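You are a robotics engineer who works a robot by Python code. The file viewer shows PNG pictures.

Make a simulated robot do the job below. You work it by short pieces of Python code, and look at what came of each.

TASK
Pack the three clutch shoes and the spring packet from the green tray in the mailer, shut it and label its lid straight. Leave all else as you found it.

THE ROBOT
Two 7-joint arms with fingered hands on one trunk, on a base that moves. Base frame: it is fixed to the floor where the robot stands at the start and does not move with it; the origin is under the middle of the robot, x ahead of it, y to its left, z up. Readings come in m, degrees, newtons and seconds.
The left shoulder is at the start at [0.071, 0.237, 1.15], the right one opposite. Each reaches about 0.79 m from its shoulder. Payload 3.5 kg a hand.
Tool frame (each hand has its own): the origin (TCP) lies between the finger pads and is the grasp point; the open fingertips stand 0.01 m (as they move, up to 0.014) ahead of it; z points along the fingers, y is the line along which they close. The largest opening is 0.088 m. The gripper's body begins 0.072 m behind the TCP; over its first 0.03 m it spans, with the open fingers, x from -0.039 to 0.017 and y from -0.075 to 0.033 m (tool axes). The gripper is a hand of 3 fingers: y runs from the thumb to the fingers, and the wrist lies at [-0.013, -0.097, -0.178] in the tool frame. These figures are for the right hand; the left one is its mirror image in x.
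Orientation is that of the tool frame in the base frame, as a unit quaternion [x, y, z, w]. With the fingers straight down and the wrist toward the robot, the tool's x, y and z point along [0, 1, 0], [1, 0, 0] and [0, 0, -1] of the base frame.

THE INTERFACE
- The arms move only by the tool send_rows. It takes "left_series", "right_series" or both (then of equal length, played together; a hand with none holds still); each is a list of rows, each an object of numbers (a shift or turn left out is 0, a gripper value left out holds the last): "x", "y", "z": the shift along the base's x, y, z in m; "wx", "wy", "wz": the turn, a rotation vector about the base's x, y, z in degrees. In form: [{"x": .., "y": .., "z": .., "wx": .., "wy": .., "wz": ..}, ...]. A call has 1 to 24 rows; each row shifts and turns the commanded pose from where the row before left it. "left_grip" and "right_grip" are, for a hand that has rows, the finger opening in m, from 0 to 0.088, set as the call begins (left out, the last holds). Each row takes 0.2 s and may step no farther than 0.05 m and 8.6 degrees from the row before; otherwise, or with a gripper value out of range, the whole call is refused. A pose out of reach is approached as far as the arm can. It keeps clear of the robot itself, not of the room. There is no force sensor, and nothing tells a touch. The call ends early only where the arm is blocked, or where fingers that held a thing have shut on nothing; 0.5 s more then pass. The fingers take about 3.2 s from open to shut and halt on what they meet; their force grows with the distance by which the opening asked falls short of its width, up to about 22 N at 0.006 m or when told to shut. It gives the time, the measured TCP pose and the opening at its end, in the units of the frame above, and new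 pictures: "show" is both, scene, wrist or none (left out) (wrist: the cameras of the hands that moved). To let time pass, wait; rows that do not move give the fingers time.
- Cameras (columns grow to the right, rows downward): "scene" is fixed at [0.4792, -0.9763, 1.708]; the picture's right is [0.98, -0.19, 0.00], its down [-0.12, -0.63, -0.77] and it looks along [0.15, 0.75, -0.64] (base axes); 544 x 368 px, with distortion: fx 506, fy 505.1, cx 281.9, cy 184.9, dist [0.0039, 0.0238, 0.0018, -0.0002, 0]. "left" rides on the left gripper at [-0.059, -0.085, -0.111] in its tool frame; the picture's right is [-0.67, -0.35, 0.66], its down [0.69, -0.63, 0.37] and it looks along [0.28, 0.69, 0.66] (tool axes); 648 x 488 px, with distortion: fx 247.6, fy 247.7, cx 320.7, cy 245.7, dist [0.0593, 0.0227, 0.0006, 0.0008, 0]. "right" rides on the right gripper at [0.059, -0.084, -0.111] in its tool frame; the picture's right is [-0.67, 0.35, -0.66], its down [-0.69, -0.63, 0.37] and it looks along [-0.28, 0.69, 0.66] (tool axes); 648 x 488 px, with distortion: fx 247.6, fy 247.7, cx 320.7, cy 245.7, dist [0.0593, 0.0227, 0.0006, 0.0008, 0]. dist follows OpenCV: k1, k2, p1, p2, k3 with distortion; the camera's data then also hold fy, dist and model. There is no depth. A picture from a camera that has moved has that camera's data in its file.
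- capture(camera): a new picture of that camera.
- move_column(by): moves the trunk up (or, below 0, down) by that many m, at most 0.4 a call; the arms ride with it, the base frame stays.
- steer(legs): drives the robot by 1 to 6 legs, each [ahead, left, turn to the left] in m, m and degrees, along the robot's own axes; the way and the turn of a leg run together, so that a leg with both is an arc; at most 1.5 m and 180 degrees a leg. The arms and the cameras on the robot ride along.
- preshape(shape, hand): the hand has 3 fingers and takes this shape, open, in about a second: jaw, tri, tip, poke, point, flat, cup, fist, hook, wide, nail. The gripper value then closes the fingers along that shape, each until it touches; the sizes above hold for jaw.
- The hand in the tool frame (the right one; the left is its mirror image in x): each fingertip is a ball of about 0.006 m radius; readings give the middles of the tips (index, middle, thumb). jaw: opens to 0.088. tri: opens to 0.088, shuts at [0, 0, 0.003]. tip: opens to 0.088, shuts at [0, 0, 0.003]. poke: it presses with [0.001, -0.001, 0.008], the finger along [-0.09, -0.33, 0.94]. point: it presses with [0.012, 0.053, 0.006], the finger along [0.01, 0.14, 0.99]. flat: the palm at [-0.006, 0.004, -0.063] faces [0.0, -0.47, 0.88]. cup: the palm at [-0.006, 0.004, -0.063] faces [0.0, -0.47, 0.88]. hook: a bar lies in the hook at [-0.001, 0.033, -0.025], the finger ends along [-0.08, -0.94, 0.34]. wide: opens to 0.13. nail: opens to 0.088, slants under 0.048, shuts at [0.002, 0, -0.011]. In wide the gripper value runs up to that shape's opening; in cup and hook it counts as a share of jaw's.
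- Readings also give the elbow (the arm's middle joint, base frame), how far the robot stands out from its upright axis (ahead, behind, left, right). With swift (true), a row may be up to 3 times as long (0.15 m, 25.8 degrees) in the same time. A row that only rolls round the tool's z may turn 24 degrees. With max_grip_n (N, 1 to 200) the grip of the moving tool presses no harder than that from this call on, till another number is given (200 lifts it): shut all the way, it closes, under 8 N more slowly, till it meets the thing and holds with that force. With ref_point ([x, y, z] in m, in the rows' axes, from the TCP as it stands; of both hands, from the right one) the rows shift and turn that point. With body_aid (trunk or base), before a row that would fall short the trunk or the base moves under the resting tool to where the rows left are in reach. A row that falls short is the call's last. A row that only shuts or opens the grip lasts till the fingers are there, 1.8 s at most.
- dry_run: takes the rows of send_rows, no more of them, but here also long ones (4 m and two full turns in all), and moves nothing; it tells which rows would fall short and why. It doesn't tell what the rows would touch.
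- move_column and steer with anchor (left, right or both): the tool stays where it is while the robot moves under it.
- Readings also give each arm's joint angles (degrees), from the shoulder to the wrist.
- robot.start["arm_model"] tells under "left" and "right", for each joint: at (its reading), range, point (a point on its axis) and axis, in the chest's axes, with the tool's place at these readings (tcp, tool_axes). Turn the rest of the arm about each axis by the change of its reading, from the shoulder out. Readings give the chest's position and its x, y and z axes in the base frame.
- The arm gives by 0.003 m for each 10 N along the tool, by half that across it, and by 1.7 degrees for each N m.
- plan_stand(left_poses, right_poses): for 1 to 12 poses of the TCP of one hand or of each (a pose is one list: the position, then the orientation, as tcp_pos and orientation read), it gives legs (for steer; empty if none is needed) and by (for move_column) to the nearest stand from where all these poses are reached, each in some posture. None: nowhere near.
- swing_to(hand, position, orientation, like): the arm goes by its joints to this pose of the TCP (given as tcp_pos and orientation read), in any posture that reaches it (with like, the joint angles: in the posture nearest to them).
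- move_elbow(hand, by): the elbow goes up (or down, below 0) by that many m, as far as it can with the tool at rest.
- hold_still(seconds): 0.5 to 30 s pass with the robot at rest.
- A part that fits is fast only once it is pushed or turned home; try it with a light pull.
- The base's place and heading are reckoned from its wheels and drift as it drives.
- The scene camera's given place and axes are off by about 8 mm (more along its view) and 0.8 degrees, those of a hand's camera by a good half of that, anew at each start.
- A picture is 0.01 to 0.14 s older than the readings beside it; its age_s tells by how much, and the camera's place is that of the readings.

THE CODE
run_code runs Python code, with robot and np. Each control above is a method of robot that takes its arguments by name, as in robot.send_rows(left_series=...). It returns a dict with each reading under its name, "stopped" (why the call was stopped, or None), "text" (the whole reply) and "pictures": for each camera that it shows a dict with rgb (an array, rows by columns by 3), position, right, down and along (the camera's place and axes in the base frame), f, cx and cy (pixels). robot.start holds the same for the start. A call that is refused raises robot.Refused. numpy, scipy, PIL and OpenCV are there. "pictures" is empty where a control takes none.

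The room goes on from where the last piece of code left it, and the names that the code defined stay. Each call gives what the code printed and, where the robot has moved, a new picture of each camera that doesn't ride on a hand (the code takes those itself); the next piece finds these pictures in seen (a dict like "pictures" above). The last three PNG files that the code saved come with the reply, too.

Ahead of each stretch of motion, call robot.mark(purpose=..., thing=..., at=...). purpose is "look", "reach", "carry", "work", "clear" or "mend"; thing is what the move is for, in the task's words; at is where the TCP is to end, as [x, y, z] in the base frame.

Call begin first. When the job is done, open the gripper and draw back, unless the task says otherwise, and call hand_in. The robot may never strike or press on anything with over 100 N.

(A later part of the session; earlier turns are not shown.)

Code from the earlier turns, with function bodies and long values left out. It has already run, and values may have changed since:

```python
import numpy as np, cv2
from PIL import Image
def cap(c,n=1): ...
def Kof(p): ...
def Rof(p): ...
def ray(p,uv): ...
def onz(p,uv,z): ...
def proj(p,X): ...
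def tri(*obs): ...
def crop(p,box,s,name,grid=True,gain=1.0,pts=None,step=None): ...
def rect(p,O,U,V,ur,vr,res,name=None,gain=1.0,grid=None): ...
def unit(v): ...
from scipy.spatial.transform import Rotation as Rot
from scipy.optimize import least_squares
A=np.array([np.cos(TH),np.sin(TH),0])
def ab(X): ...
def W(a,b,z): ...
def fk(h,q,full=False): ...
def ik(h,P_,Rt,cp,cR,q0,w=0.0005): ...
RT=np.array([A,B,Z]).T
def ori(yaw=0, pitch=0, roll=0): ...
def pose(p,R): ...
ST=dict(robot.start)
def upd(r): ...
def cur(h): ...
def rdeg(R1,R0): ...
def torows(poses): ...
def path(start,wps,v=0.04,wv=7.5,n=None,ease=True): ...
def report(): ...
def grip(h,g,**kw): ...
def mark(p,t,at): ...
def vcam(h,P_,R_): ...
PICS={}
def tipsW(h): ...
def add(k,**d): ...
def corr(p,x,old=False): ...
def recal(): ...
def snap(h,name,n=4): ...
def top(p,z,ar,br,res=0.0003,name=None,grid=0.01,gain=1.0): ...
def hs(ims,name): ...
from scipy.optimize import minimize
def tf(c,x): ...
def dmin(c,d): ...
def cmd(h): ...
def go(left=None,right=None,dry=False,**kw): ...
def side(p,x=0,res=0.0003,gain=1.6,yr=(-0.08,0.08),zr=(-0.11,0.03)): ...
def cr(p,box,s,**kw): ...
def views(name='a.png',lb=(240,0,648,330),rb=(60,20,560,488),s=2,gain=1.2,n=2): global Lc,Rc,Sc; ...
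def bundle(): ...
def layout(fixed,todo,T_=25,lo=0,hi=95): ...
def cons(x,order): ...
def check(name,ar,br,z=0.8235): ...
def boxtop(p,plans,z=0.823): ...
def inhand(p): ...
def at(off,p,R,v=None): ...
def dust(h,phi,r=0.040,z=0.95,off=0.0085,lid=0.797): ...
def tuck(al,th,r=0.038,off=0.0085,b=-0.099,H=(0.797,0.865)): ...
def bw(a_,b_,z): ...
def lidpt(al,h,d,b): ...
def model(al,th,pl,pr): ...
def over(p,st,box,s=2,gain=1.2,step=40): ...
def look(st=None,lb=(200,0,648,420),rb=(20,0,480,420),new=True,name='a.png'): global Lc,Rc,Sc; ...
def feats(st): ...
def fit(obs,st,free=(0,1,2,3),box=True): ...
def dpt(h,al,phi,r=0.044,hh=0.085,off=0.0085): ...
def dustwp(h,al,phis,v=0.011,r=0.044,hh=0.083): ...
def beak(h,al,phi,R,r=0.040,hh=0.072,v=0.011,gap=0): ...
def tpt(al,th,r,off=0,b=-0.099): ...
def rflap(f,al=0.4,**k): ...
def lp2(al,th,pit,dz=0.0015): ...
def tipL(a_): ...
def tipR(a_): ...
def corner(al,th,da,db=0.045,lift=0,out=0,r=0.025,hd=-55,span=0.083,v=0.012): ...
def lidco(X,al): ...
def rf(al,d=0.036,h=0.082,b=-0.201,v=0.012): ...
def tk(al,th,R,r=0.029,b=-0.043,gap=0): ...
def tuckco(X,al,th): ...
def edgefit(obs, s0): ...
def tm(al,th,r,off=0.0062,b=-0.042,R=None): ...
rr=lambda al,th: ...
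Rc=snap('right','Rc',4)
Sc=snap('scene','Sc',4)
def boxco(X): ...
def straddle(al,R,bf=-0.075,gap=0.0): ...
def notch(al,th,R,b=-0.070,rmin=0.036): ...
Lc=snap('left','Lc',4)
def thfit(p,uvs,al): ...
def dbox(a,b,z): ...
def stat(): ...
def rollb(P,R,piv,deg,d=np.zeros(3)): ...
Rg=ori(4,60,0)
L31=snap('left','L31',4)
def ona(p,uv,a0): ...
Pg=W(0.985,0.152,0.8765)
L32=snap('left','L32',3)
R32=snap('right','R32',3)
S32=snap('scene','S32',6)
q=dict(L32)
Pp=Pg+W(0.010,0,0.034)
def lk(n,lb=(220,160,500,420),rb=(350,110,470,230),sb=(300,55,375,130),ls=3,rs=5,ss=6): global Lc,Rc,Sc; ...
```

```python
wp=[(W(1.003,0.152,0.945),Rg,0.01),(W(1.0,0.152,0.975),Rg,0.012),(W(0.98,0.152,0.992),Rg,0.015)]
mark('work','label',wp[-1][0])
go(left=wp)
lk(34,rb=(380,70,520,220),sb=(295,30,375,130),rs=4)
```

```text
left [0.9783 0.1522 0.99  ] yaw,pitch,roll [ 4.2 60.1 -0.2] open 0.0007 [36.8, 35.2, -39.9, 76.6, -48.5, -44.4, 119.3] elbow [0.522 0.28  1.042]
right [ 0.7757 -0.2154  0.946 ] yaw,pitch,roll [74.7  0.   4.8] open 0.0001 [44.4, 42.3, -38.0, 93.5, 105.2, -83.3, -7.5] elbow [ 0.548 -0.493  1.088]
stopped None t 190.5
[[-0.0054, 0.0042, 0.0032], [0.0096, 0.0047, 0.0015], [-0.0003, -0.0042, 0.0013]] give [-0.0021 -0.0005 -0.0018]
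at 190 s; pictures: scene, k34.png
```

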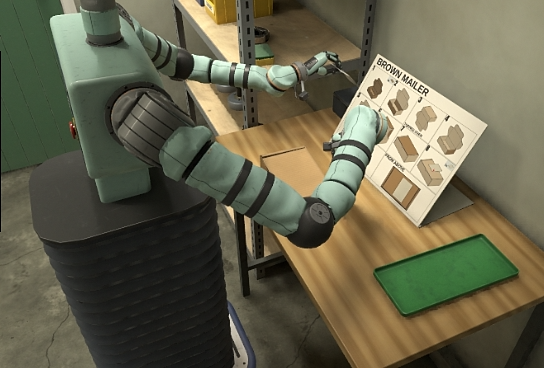

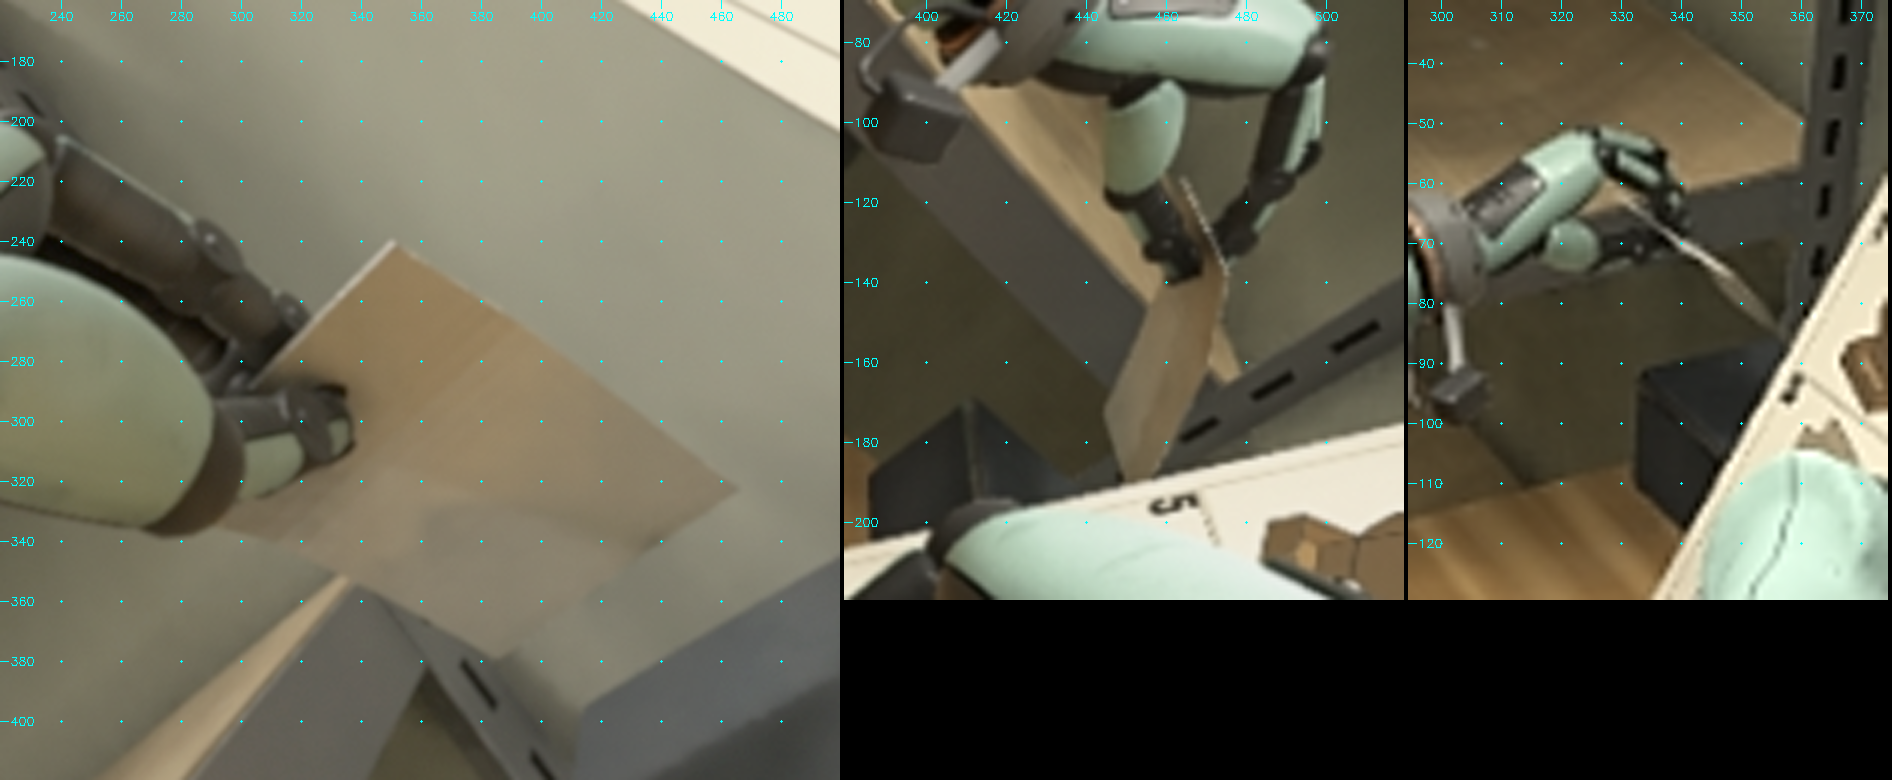

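```python
def labpts(x,n=13):
    # x: near-edge middle (a,b,z), yaw, tilt, roll, bend (deg over the length)
    Q=RT@Rot.from_euler('ZYX',[x[3],x[4],x[5]],degrees=True).as_matrix()
    s=np.linspace(0,1,n);ph=np.radians(x[6])*(s[1:]+s[:-1])/2
    c=np.vstack([[0,0,0],np.cumsum(np.c_[np.cos(ph),0*ph,-np.sin(ph)]*0.12/(n-1),0)])
    O=W(*x[:3]);return O+(c+[0,-0.04,0])@Q.T,O+(c+[0,0.04,0])@Q.T
def labfit(obs,x0):
    def f(x):
        Rr_,Ll_=labpts(x);C=dict(nr=Rr_[0],fr=Rr_[-1],nl=Ll_[0],fl=Ll_[-1])
        return np.r_[np.concatenate([proj(p,C[k])[0]-uv for p,k,uv in obs]),0.05*(x[6]-x0[6])]
    s=least_squares(f,x0,x_scale=[.001]*3+[1]*4);print(np.round(s.x,4),np.round(s.fun,1))
    Rr_,Ll_=labpts(s.x);print('nr,fr,nl,fl',[np.round(ab(X),4) for X in (Rr_[0],Rr_[-1],Ll_[0],Ll_[-1])]);return s.x
xl=labfit([(Lc,'nr',(351,239.5)),(Rc,'nr',(475.5,137)),(Rc,'nl',(464,113)),(Lc,'fr',(466.5,322)),(Lc,'fl',(385,379)),(Rc,'fl',(444,172))],[0.975,0.152,0.995,0,45,0,10])
print(ab(cur('left')[0]),[ab(x) for x in tipsW('left')])
Image.fromarray(top(PICS['R34'],0.864,(0.62,0.81),(-0.25,0.02),0.00025)).save('t.png')
```

```text
[ 0.9679  0.1539  0.9994  1.2281 35.728  -1.2313 16.4728] [ 0.   0.2  0.2  0.5 -0.1 -1.3  0.2 -0.3 -0.1  0.6  1.2  0.8  0.3]
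nr,fr,nl,fl [array([0.9692, 0.1139, 1.0001]), array([1.0553, 0.1154, 0.9171]), array([0.9665, 0.1939, 0.9987]), array([1.0526, 0.1953, 0.9157])]
[0.9783 0.1522 0.99  ] [array([0.9836, 0.1472, 0.9921]), array([0.9813, 0.1621, 0.9933]), array([0.9774, 0.1518, 0.9857])]
at 190 s; pictures: t.png
```

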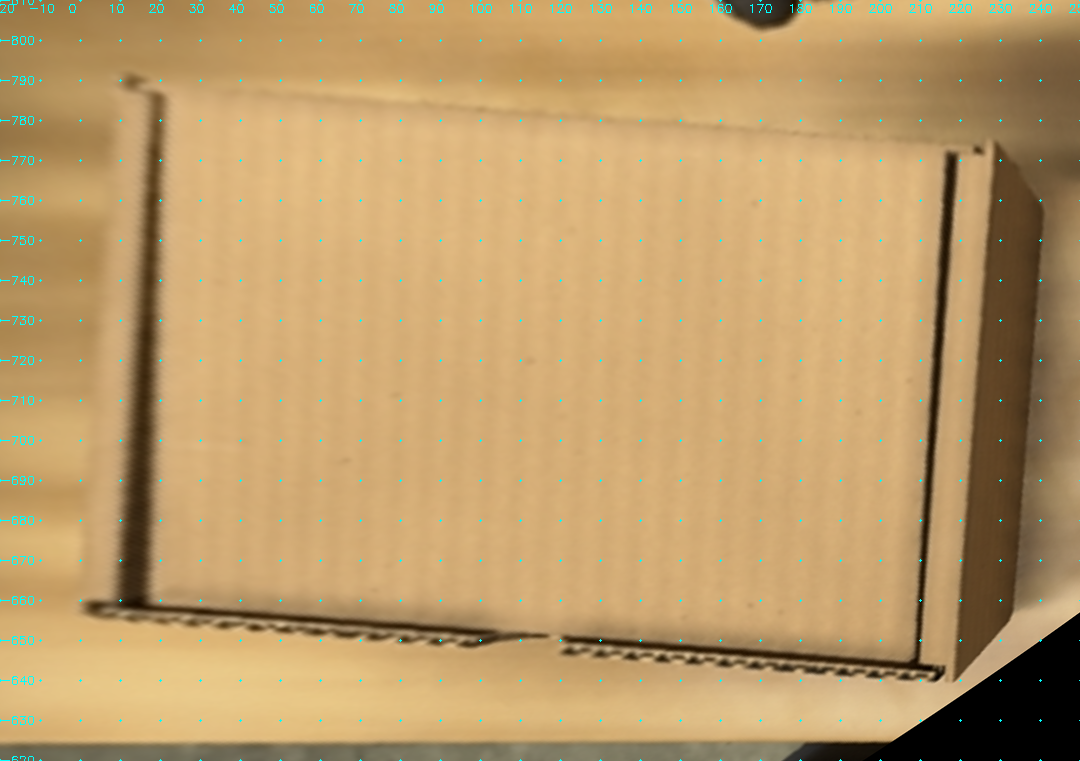

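```python
def aim(xl,zf,af=0.7935,bf=-0.119):
    Rr_,Ll_=labpts(xl);P,R=cur('left');w=unit(Ll_[-1]-Rr_[-1]);e=unit(dbox(0,1,0))
    Q=Rot.from_rotvec(np.cross(w,e)).as_matrix();F=(Rr_[-1]+Ll_[-1])/2
    return bw(af,bf,zf)-Q@(F-P),Q@R
Ph,Rh2=aim(xl,0.886)
print(boxco(Ph))
wp=[(W(0.85,0.12,0.988),Rg),(W(0.735,-0.02,0.978),Rh2),(Ph,Rh2,0.015)]
go(left=wp,dry=True,v=0.03)
mark('carry','label',Ph)
go(left=wp,v=0.03)
lk(35,rb=(100,80,400,360),sb=(250,90,350,190),rs=3,ss=4,lb=(260,200,500,420))
```

```text
[ 0.7177 -0.1209  0.9595]
20 rows; every row is in reach
left fingertips at the last pose, as now bent (base frame): [[0.718, 0.021, 0.962], [0.714, 0.035, 0.963], [0.712, 0.025, 0.955]]
left [ 0.6991 -0.1348  0.9605] yaw,pitch,roll [-1.8 60.1  0.6] open 0.0016 [11.6, 6.4, -64.1, 103.4, -60.7, -78.3, 102.8] elbow [0.388 0.149 0.941]
right [ 0.7743 -0.215   0.9452] yaw,pitch,roll [74.7  0.   4.8] open 0.0001 [44.5, 42.2, -38.1, 93.3, 105.3, -83.3, -7.6] elbow [ 0.549 -0.492  1.091]
stopped None t 195.4
[[-0.0037, 0.0035, 0.0032], [0.0089, 0.0042, 0.0032], [-0.0004, -0.0051, 0.0015]] give [-0.0004  0.0007  0.0006]
at 195 s; pictures: scene
```

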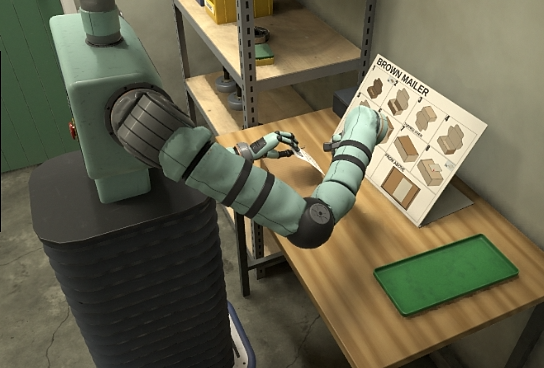

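```python
Lc=snap('left','L35',4);Rc=snap('right','R35',4);Sc=snap('scene','S35',6)
Image.fromarray(cr(Rc,(0,20,400,370),4,step=10)).save('r35.png')
Image.fromarray(cr(Lc,(260,170,648,488),4,step=10)).save('l35.png')
Image.fromarray(cr(Sc,(250,110,350,200),9,step=10)).save('s35.png')
```

```text
at 195 s; pictures: r35.png, l35.png, s35.png
```

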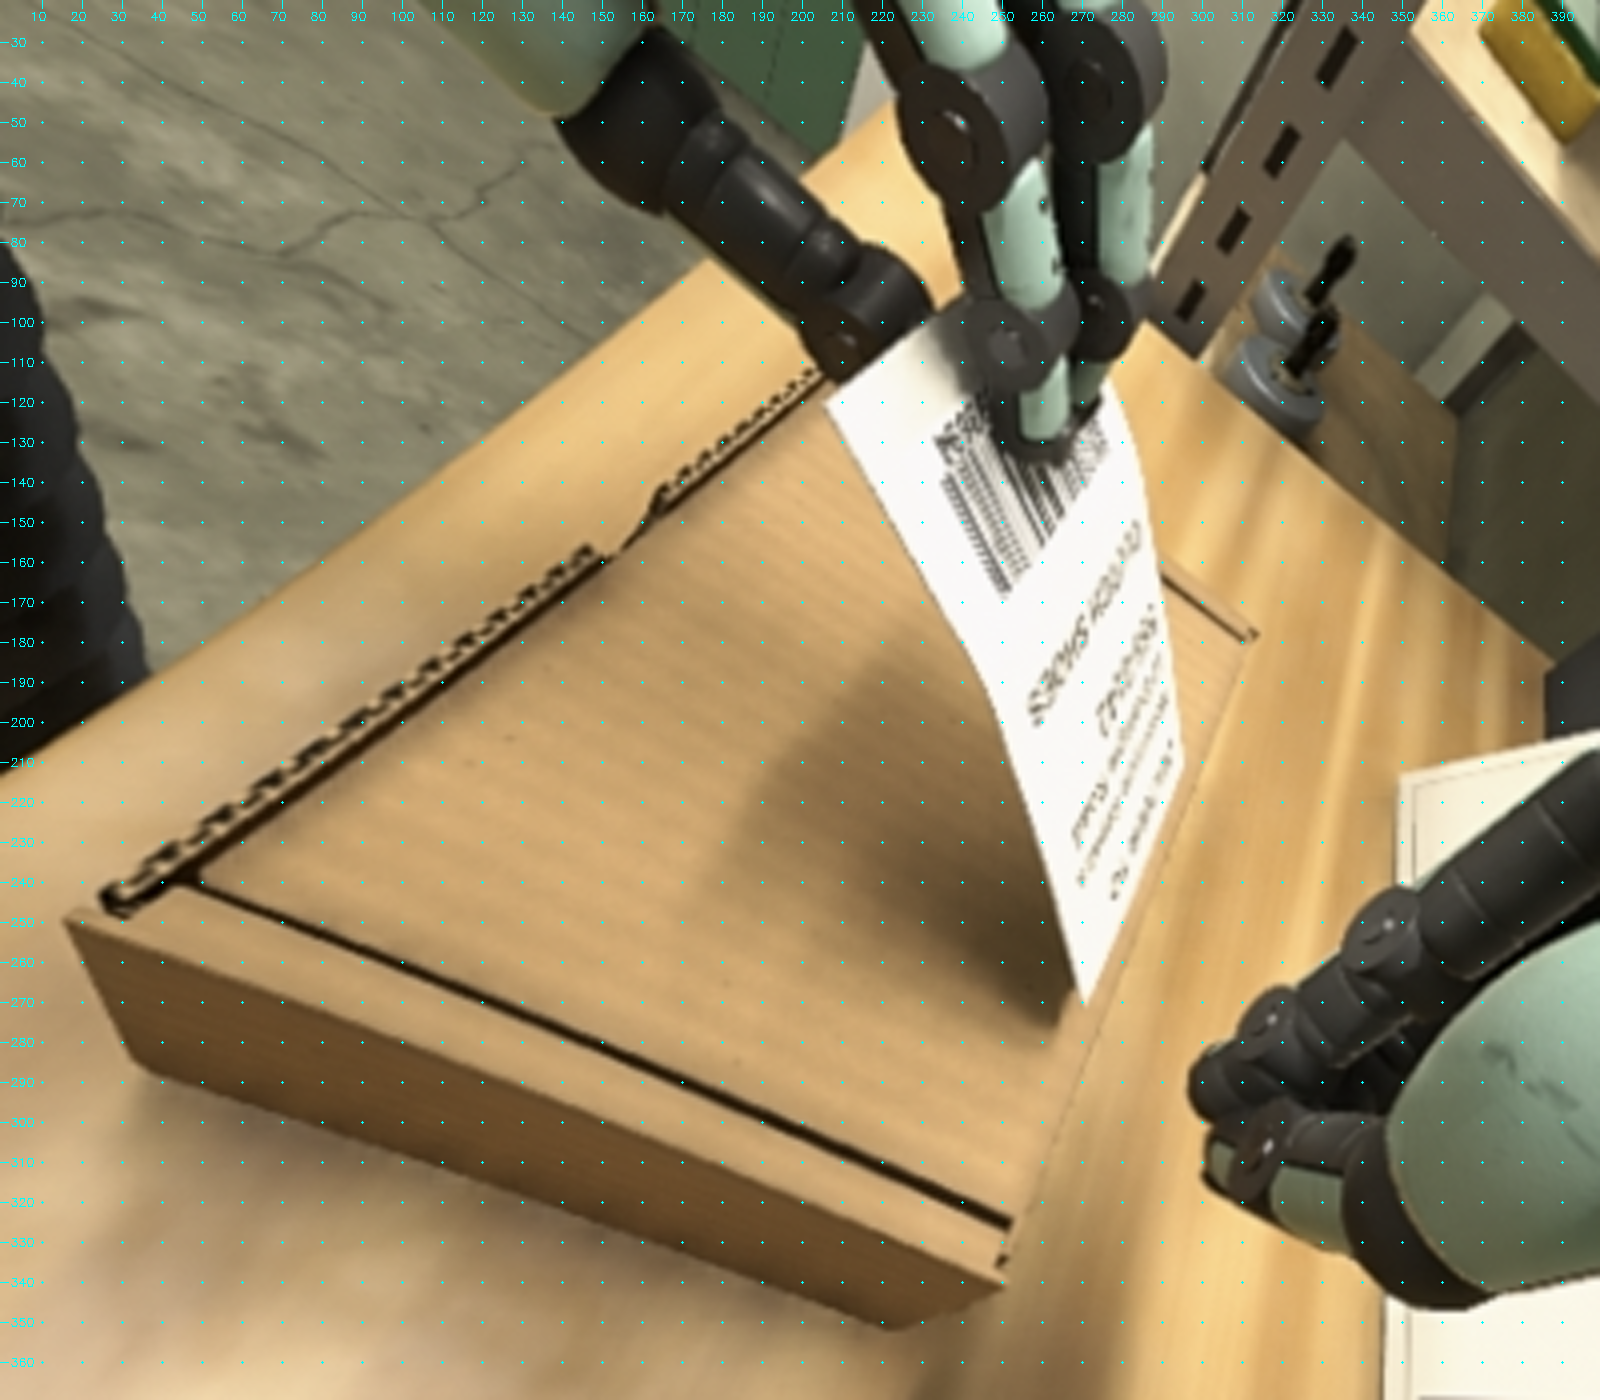

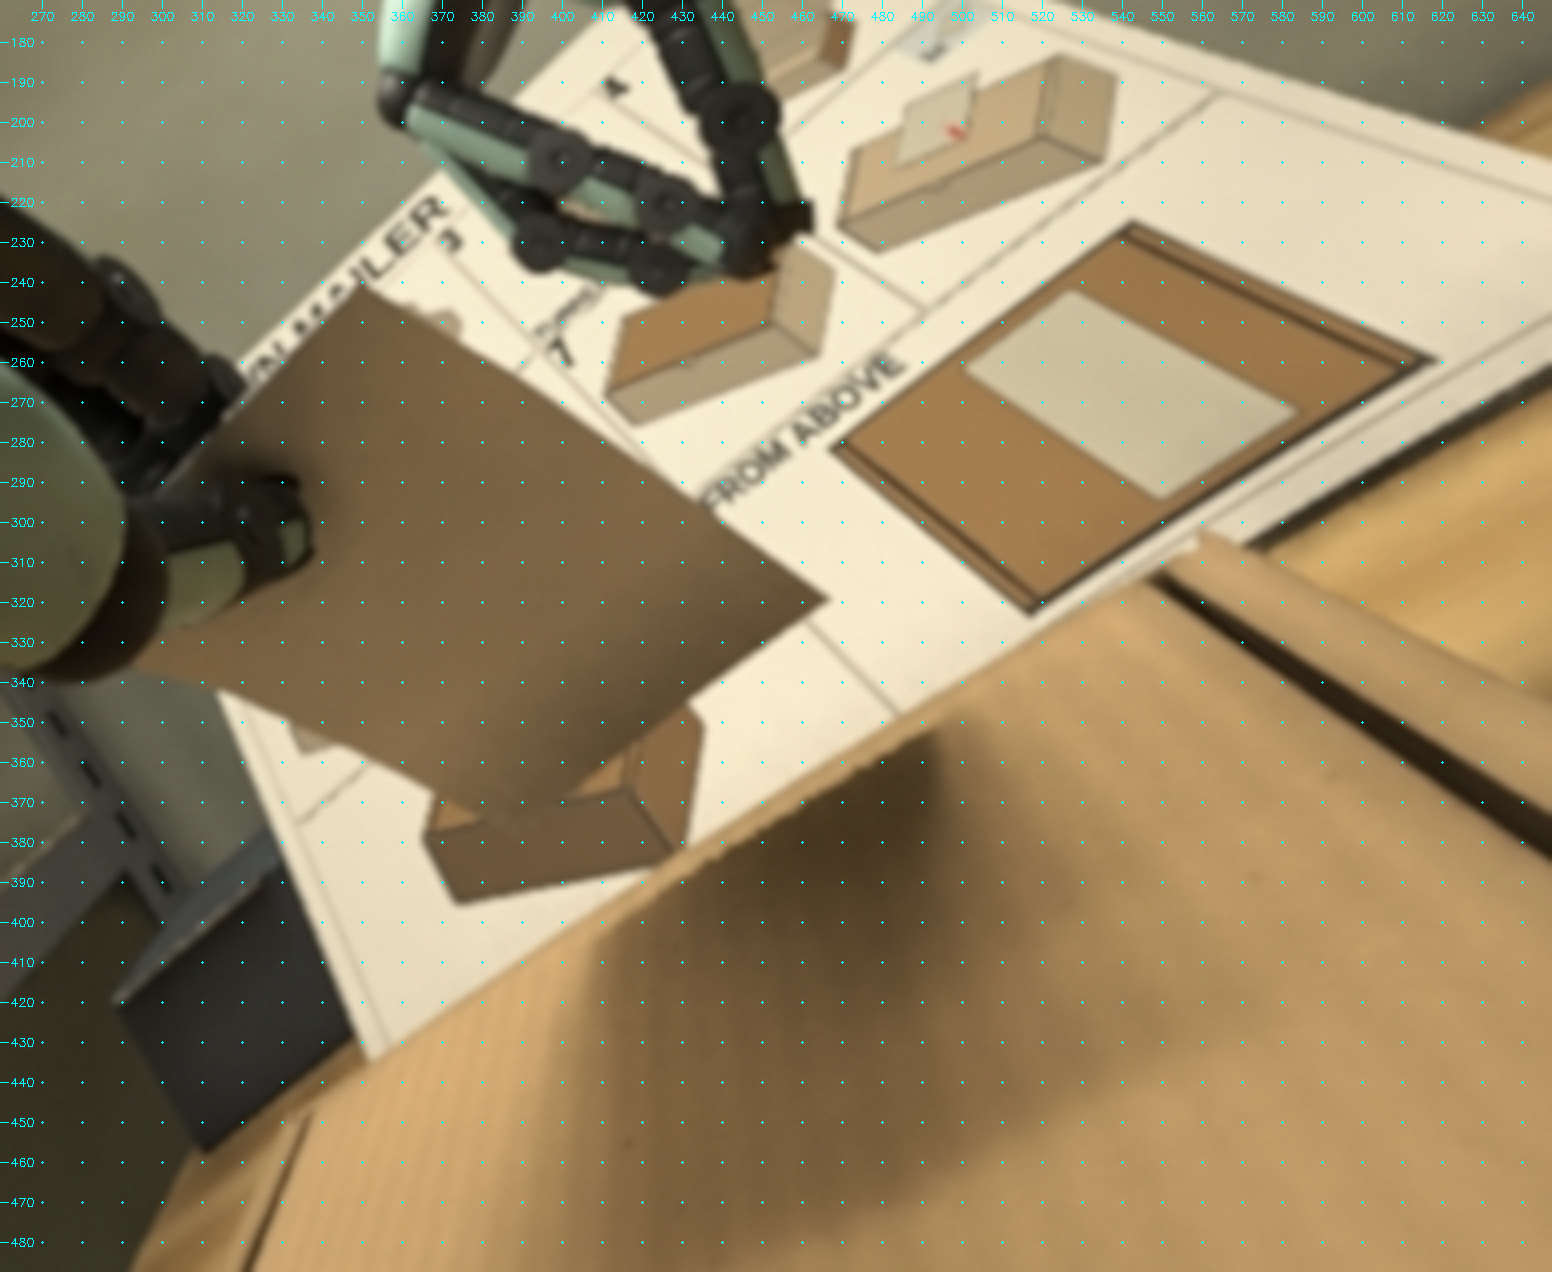

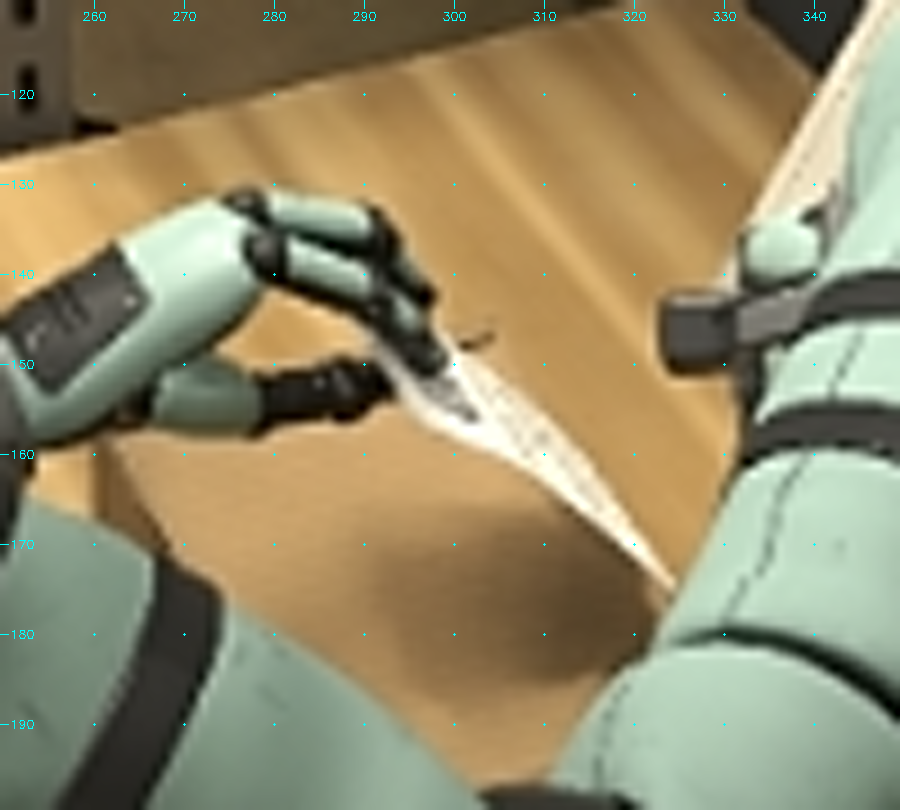

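```python
def und(p,uv):
    o,d=ray(p,uv);y=Rof(p)@d;return y[:2]/y[2]
src=np.float32([und(Lc,u) for u in [(467.2,282),(542.5,224.7),(618,259.5),(517,323.3)]])
dst=np.float32([[0.800,0.0103],[0.800,-0.208],[0.664,-0.208],[0.664,0.0103]])
H_=cv2.getPerspectiveTransform(src,dst)
print(cv2.perspectiveTransform(np.float32([[und(Lc,u) for u in [(500.3,261.5),(527,241.8),(584.3,272.5),(549.5,294.8)]]]),H_))
st=fit([(Rc,'FR',(15,249)),(Rc,'BR',(251.5,342)),(Rc,'BL',(314.3,177)),(Rc,'FRb',(33,285)),(Rc,'BRb',(223,352.3)),(Lc,'BR',(559,301))],(90,90,90,90),free=())
for k,uL,uR in (('nr',(349.5,240),(205.5,120)),('fr',(467.3,319),(270.7,271.3)),('fl',(386.5,377),(295.5,210.5))):
    X,e=tri((Lc,uL),(Rc,uR));print(k,boxco(X),e)
xl=labfit([(Lc,'nr',(349.5,240)),(Rc,'nr',(205.5,120)),(Lc,'fr',(467.3,319)),(Rc,'fr',(270.7,271.3)),(Lc,'fl',(386.5,377)),(Rc,'fl',(295.5,210.5))],[0.69,-0.135,0.97,-4,35,0,16])
print([boxco(onz(Rc,u,0.864)) for u in ((266,297),(281,258),(309,186),(258,319))])
print([boxco(onz(Lc,u,0.864)) for u in ((353,436),(450,371),(517,327))])
for uL,uR in (((593,363),(183.5,284.7)),((573,388.5),(181,265))):
    X,e=tri((Lc,uL),(Rc,uR));print('speck',boxco(X),e)
```

```text
[[[ 0.79   -0.0822]
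  [ 0.7894 -0.1562]
  [ 0.6746 -0.1569]
  [ 0.6745 -0.0812]]]
box shift [-0.0167 -0.0147] turn -4.2 lid,tuck,L,R [90. 90. 90. 90.] res [0.7 2.2 0.7 1.9 0.7 4.2]
nr [ 0.7059 -0.1579  0.969 ] [0.0001, 0.0001]
fr [ 0.7867 -0.1612  0.8876] [0.0006, 0.0006]
fl [ 0.7872 -0.084   0.8863] [0.0012, 0.0012]
[ 0.6888 -0.1307  0.9681 -5.8495 15.3265 -1.4541 59.59  ] [ 0.1 -0.  -0.  -0.3  1.4 -0.8  0.4 -0.1  0.3  1.3  2.  -1.5  2.2]
nr,fr,nl,fl [array([ 0.685 , -0.1705,  0.9691]), array([ 0.7654, -0.1802,  0.8878]), array([ 0.6926, -0.0909,  0.9671]), array([ 0.773 , -0.1006,  0.8859])]
[array([ 0.7986, -0.1718,  0.864 ]), array([ 0.7984, -0.1289,  0.864 ]), array([ 0.7985, -0.0109,  0.864 ]), array([ 0.7991, -0.1916,  0.864 ])]
[array([ 0.7967, -0.0163,  0.864 ]), array([ 0.797 , -0.1227,  0.864 ]), array([ 0.8012, -0.1782,  0.864 ])]
speck [ 0.7385 -0.1906  0.8625] [0.0003, 0.0003]
speck [ 0.7296 -0.178   0.8623] [0.0004, 0.0004]
at 195 s; pictures: none, as the robot has not moved
```

```python
def onb(p,uv,b0):
    o,d=ray(p,uv);e=unit(dbox(0,1,0));return boxco(o+d*((bw(0.7,b0,0)-o)@e)/(d@e))
# trace the label's right edge in the right picture
g=Rc['rgb'][...,2].astype(float);E=[]
for y in range(122,270,6):
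    x0=int(205+ (y-120)*0.43);row=g[y,x0-12:x0+25];i=int(np.argmax(row>190));x=x0-12+i-1+(190-row[i-1])/(row[i]-row[i-1])
    E.append(onb(Rc,(x,y),-0.1579-0.0033*(y-120)/151))
E=np.array(E);d=np.diff(E,axis=0);print(np.round(np.cumsum(np.linalg.norm(d,axis=1)),3));print(np.round(np.degrees(np.arctan2(-d[:,2],d[:,0]))))
print(boxco(cur('left')[0]))
```

```text
[0.003 0.005 0.008 0.011 0.014 0.017 0.021 0.024 0.028 0.032 0.036 0.04
 0.044 0.048 0.053 0.058 0.063 0.069 0.074 0.08  0.087 0.094 0.101 0.108]
[35. 36. 37. 33. 37. 37. 35. 35. 36. 33. 39. 42. 46. 49. 49. 48. 49. 50.
 49. 50. 53. 52. 51. 53.]
[ 0.7174 -0.1213  0.9605]
at 195 s; pictures: none, as the robot has not moved
```

```python
l_=0.0385;k_=1.29/np.radians(13.5);p1=np.radians(35.5)
def shape(h):
    z1=h-0.0242*np.sin(p1)
    zz=lambda x:(z1-l_*np.sin(x[0]),z1-l_*np.sin(x[0])-l_*np.sin(x[1]))
    En=lambda x:0.5*k_*((x[0]-p1)**2+(x[1]-x[0])**2)-1.5*np.sin(x[0])-0.5*np.sin(x[1])
    s=minimize(En,[0.3,0.1],constraints=[dict(type='ineq',fun=lambda x:np.array(zz(x))/l_)],method='SLSQP')
    return 0.0242*np.cos(p1)+l_*np.cos(s.x).sum(),np.degrees(s.x)
for h in (0.08,0.073,0.068,0.06,0.05,0.04,0.03,0.02): print(h,shape(h))
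ea=unit(dbox(1,0,0));Pc_,Rc_=cur('left');Pm,Rm=cmd('left')
Q=Rot.from_rotvec(np.radians(0.9)*np.array([0,0,1])+np.radians(1.1)*ea).as_matrix()
F=bw(0.787,-0.1226,0.887);Ft=bw(0.7905,-0.119,0.867)
P1=Ft+Q@(Pm-F);R1=Q@Rm
mark('carry','label',P1)
go(left=[(P1,R1)],v=0.006)
Lc=snap('left','L36',4);Rc=snap('right','R36',4)
hs([cr(Rc,(180,90,330,300),5,step=10),cr(Lc,(330,220,520,420),5,step=10)],'k36.png')
```

```text
0.08 (np.float64(0.06855138346088213), array([49.0018, 52.2085]))
0.073 (np.float64(0.06920260985653877), array([48.5072, 51.4487]))
0.068 (np.float64(0.07464309038328934), array([44.1837, 44.7698]))
0.06 (np.float64(0.08146028838668357), array([38.0872, 35.2095]))
0.05 (np.float64(0.08764291264935703), array([31.2777, 24.4879]))
0.04 (np.float64(0.09186501357784735), array([24.9493, 14.6037]))
0.03 (np.float64(0.09447704023798043), array([18.8472,  5.2304]))
0.02 (np.float64(0.09623951515237625), array([ 8.8859, -0.    ]))
left [ 0.7025 -0.1347  0.9398] yaw,pitch,roll [-0.7 59.9  1.9] open 0.0016 [11.5, 5.5, -63.9, 98.8, -62.7, -78.5, 105.6] elbow [0.387 0.148 0.938]
right [ 0.7743 -0.2148  0.9452] yaw,pitch,roll [74.7  0.   4.8] open 0.0001 [44.5, 42.2, -38.1, 93.3, 105.3, -83.3, -7.6] elbow [ 0.549 -0.492  1.091]
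stopped None t 196.8
at 197 s; pictures: scene, k36.png
```

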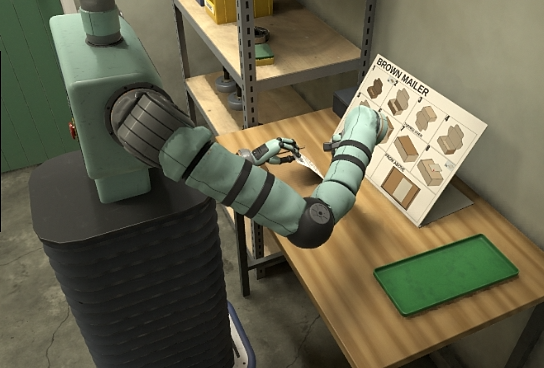

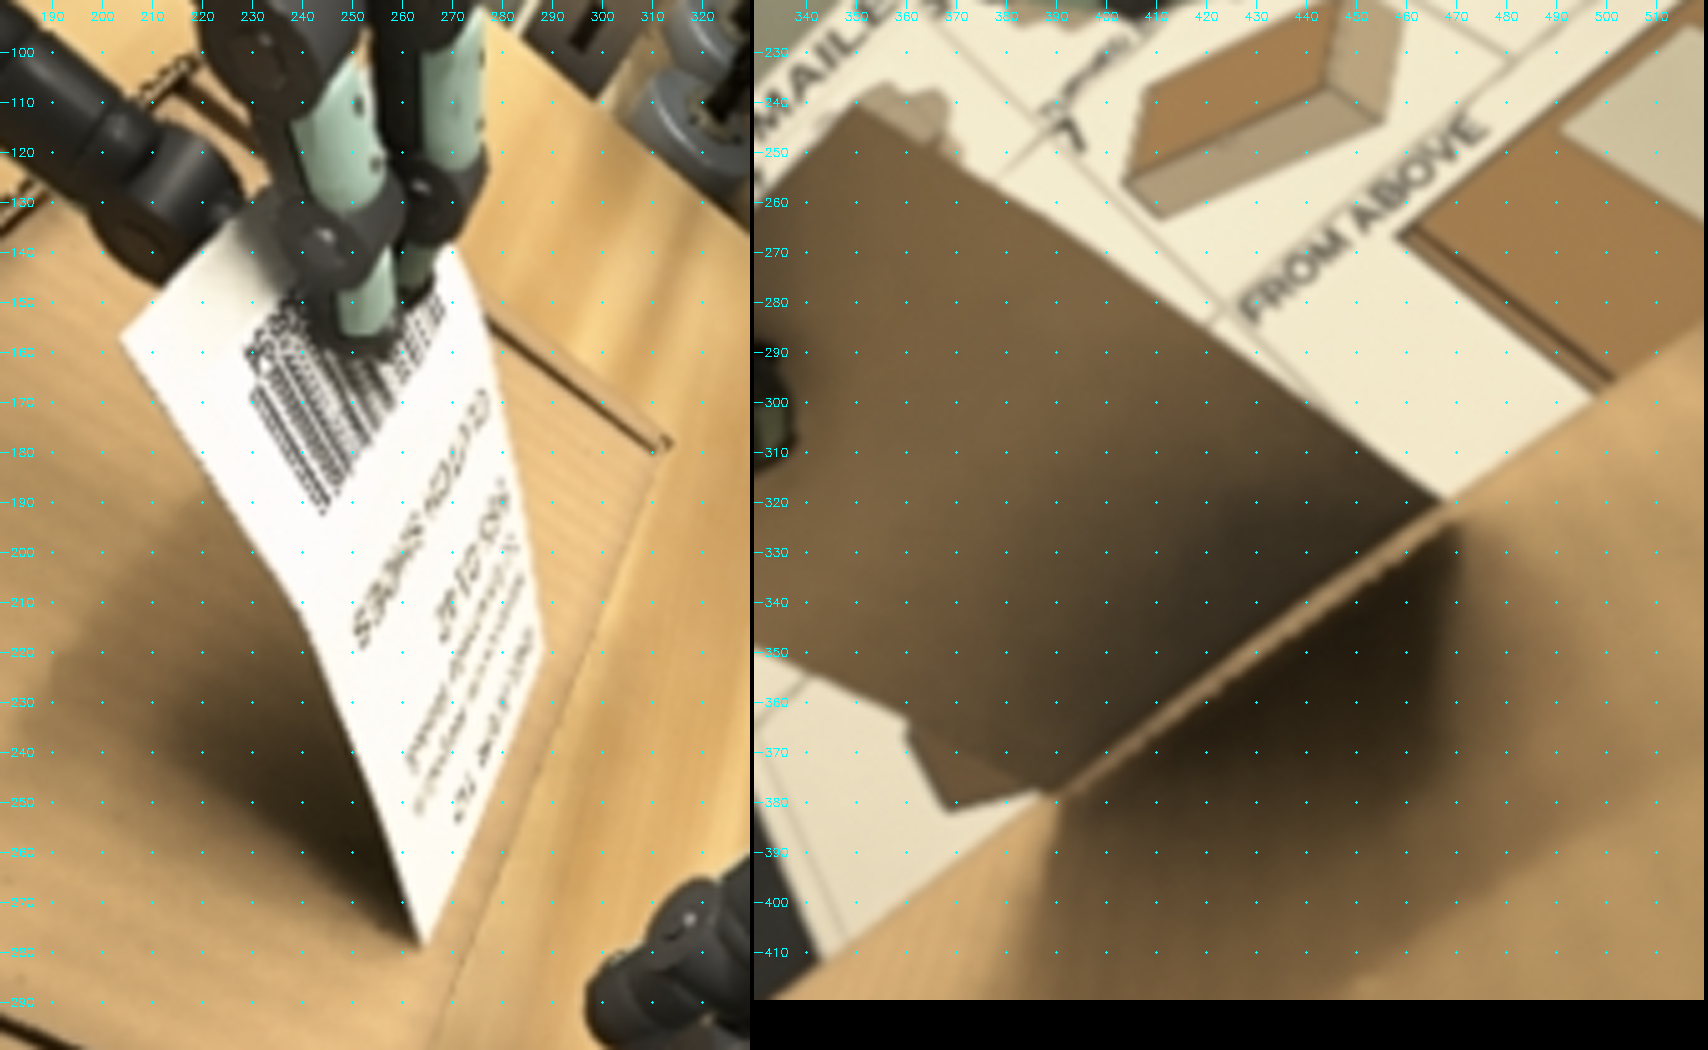

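```python
print([boxco(onz(Rc,u,0.8665)) for u in ((264.2,279.5),(288.5,219.5))],boxco(tri((Lc,(349.7,240)),(Rc,(203.3,157)))[0]),boxco(cur('left')[0]))
Pm,Rm=cmd('left');h0=0.0758;X0=shape(0.08)[0]
lp=[(Pm+dbox(X0-shape(h)[0],0,h-h0),Rm) for h in (0.0735,0.070,0.066,0.061,0.055,0.048,0.041,0.034,0.028,0.023,0.020)]
mark('carry','label',lp[-1][0])
go(left=lp,raw=True)
Lc=snap('left','L37',4);Rc=snap('right','R37',4)
hs([cr(Rc,(60,80,340,320),4,step=10),cr(Lc,(260,180,500,420),3,step=20)],'k37.png')
Image.fromarray(top(Rc,0.864,(0.62,0.81),(-0.25,0.02),0.00025)).save('t37.png')
```

```text
[array([ 0.7905, -0.1592,  0.8665]), array([ 0.7898, -0.0824,  0.8665])] [ 0.7109 -0.159   0.9493] [ 0.7208 -0.1209  0.9398]
left [ 0.6754 -0.1319  0.8843] yaw,pitch,roll [-0.7 59.9  1.9] open 0.0013 [8.3, 5.7, -67.6, 89.8, -68.9, -81.8, 118.1] elbow [0.367 0.146 0.938]
right [ 0.7743 -0.2149  0.9452] yaw,pitch,roll [74.7  0.   4.8] open 0.0001 [44.4, 42.1, -38.1, 93.2, 105.2, -83.3, -7.7] elbow [ 0.549 -0.492  1.091]
stopped None t 199.2
at 199 s; pictures: scene, k37.png, t37.png
```

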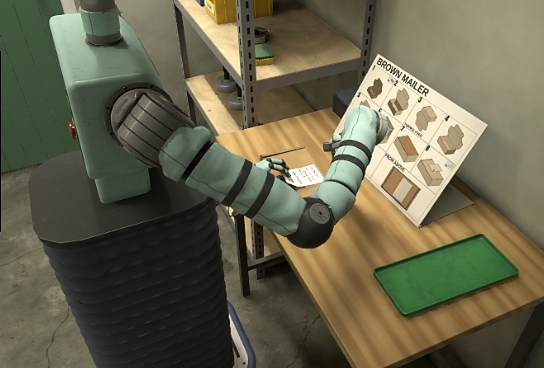

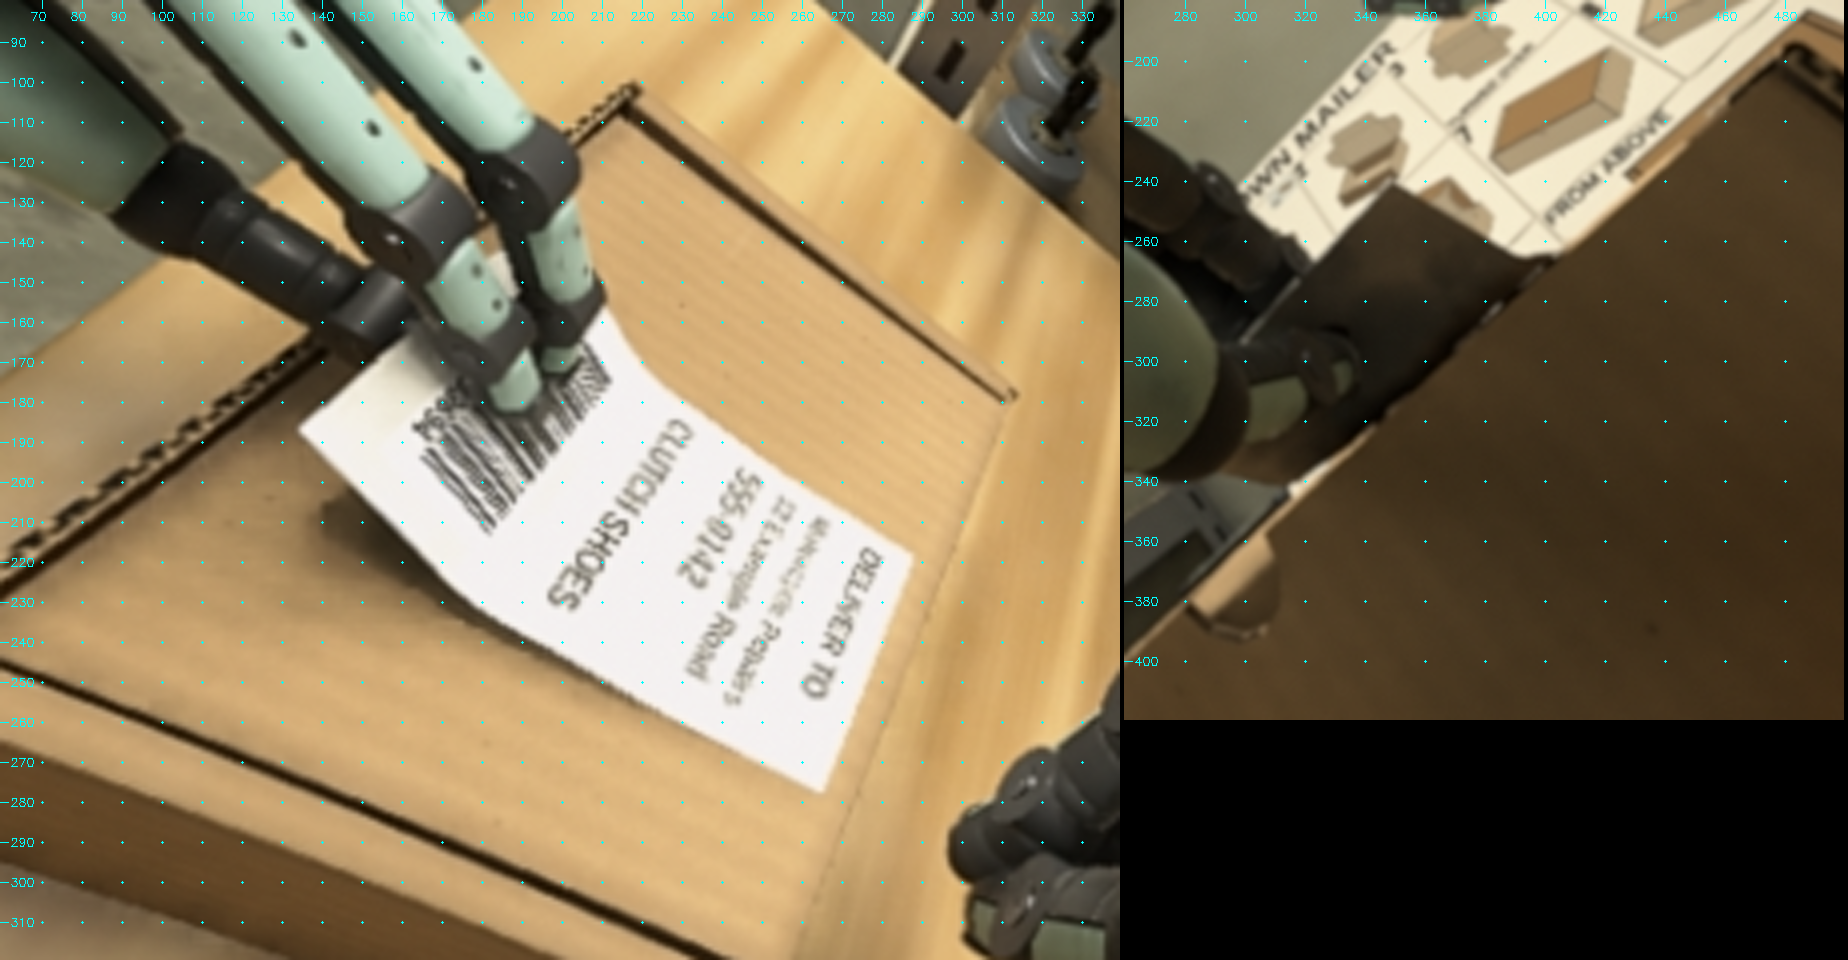

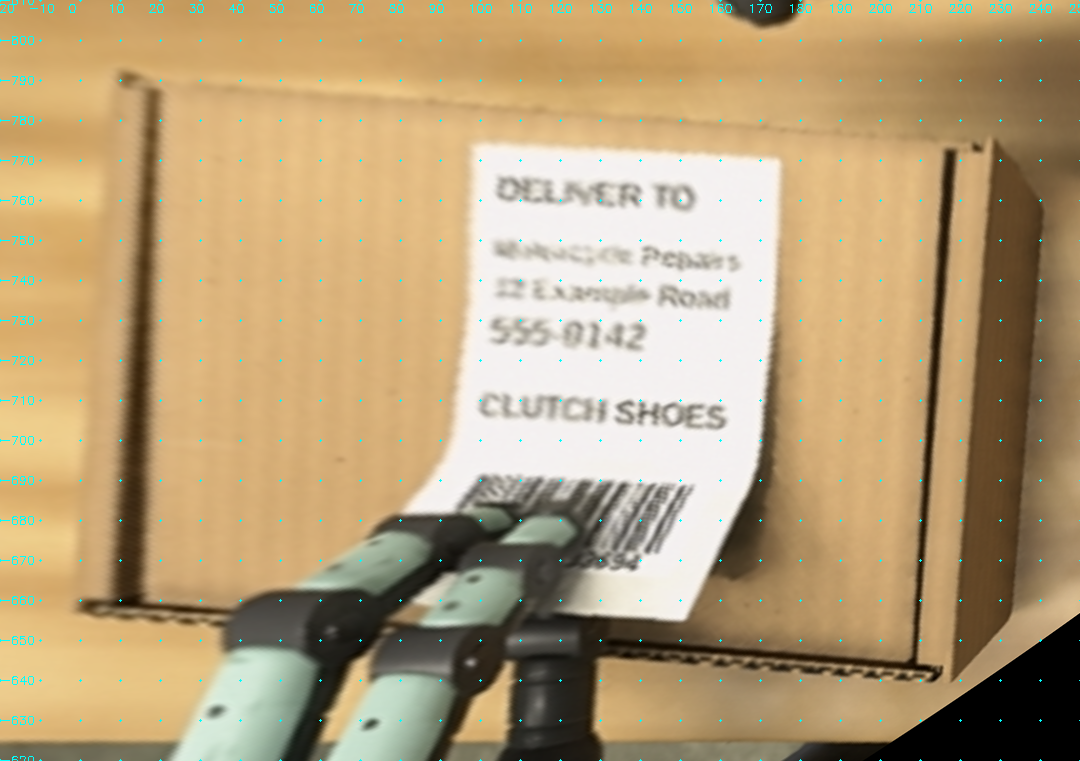

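```python
Pm,Rm=cmd('left');C=bw(0.735,-0.119,0.864);Q=Rot.from_euler('z',-1.2,degrees=True).as_matrix()
Rd=ori(78,0,0)
Pa=bw(0.772,-0.120,0.884)
mark('reach','label',Pa)
go(left=[(C+Q@(Pm-C),Q@Rm)],right=[(bw(0.776,-0.135,0.915),Rd),(Pa,Rd,0.014)],v=0.025,quiet=True)
Rc=snap('right','R38',3);Image.fromarray(top(Rc,0.864,(0.62,0.81),(-0.25,0.02),0.00025)).save('t38.png')
print([boxco(x) for x in tipsW('right')])
mark('work','label',bw(0.772,-0.120,0.8705))
go(right=[(bw(0.772,-0.120,0.8705),Rd)],v=0.005);stat()
Lc=snap('left','L39',3);Rc=snap('right','R39',3)
hs([cr(Rc,(0,60,460,440),2,step=20),cr(Lc,(220,140,500,420),3,step=20)],'k39.png')
```

```text
[array([ 0.7658, -0.1199,  0.8813]), array([ 0.7813, -0.1182,  0.8816]), array([ 0.7738, -0.1261,  0.8828])]
left [ 0.6744 -0.1311  0.8832] yaw,pitch,roll [-2.3 60.2  1.9] open 0.0002 [8.8, 7.1, -67.9, 90.7, -68.8, -80.5, 118.3] elbow [0.37  0.155 0.937]
right [ 0.7545 -0.1374  0.8729] yaw,pitch,roll [77.9 -0.  -0.1] open 0.0001 [40.7, 29.6, -43.9, 90.5, 86.5, -75.6, -10.2] elbow [ 0.543 -0.44   1.042]
stopped None t 203.0
[array([ 0.7689, -0.1236,  0.8719]), array([ 0.7816, -0.1196,  0.8724]), array([ 0.7756, -0.1213,  0.8729])] [array([ 0.6972, -0.1241,  0.8846]), array([ 0.697 , -0.1103,  0.8855]), array([ 0.692 , -0.1183,  0.8781])] [[-0.0049, 0.0036, 0.0032], [0.0089, 0.0042, 0.0032], [0.0009, -0.0047, 0.0022]] [[0.0034, -0.0043, 0.001], [-0.0086, 0.0014, 0.0005], [-0.0029, -0.0011, 0.0]]
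give R [0.0012 0.0004 0.0025] L [-0.001   0.0007 -0.0007]
at 203 s; pictures: scene, t38.png, k39.png
```

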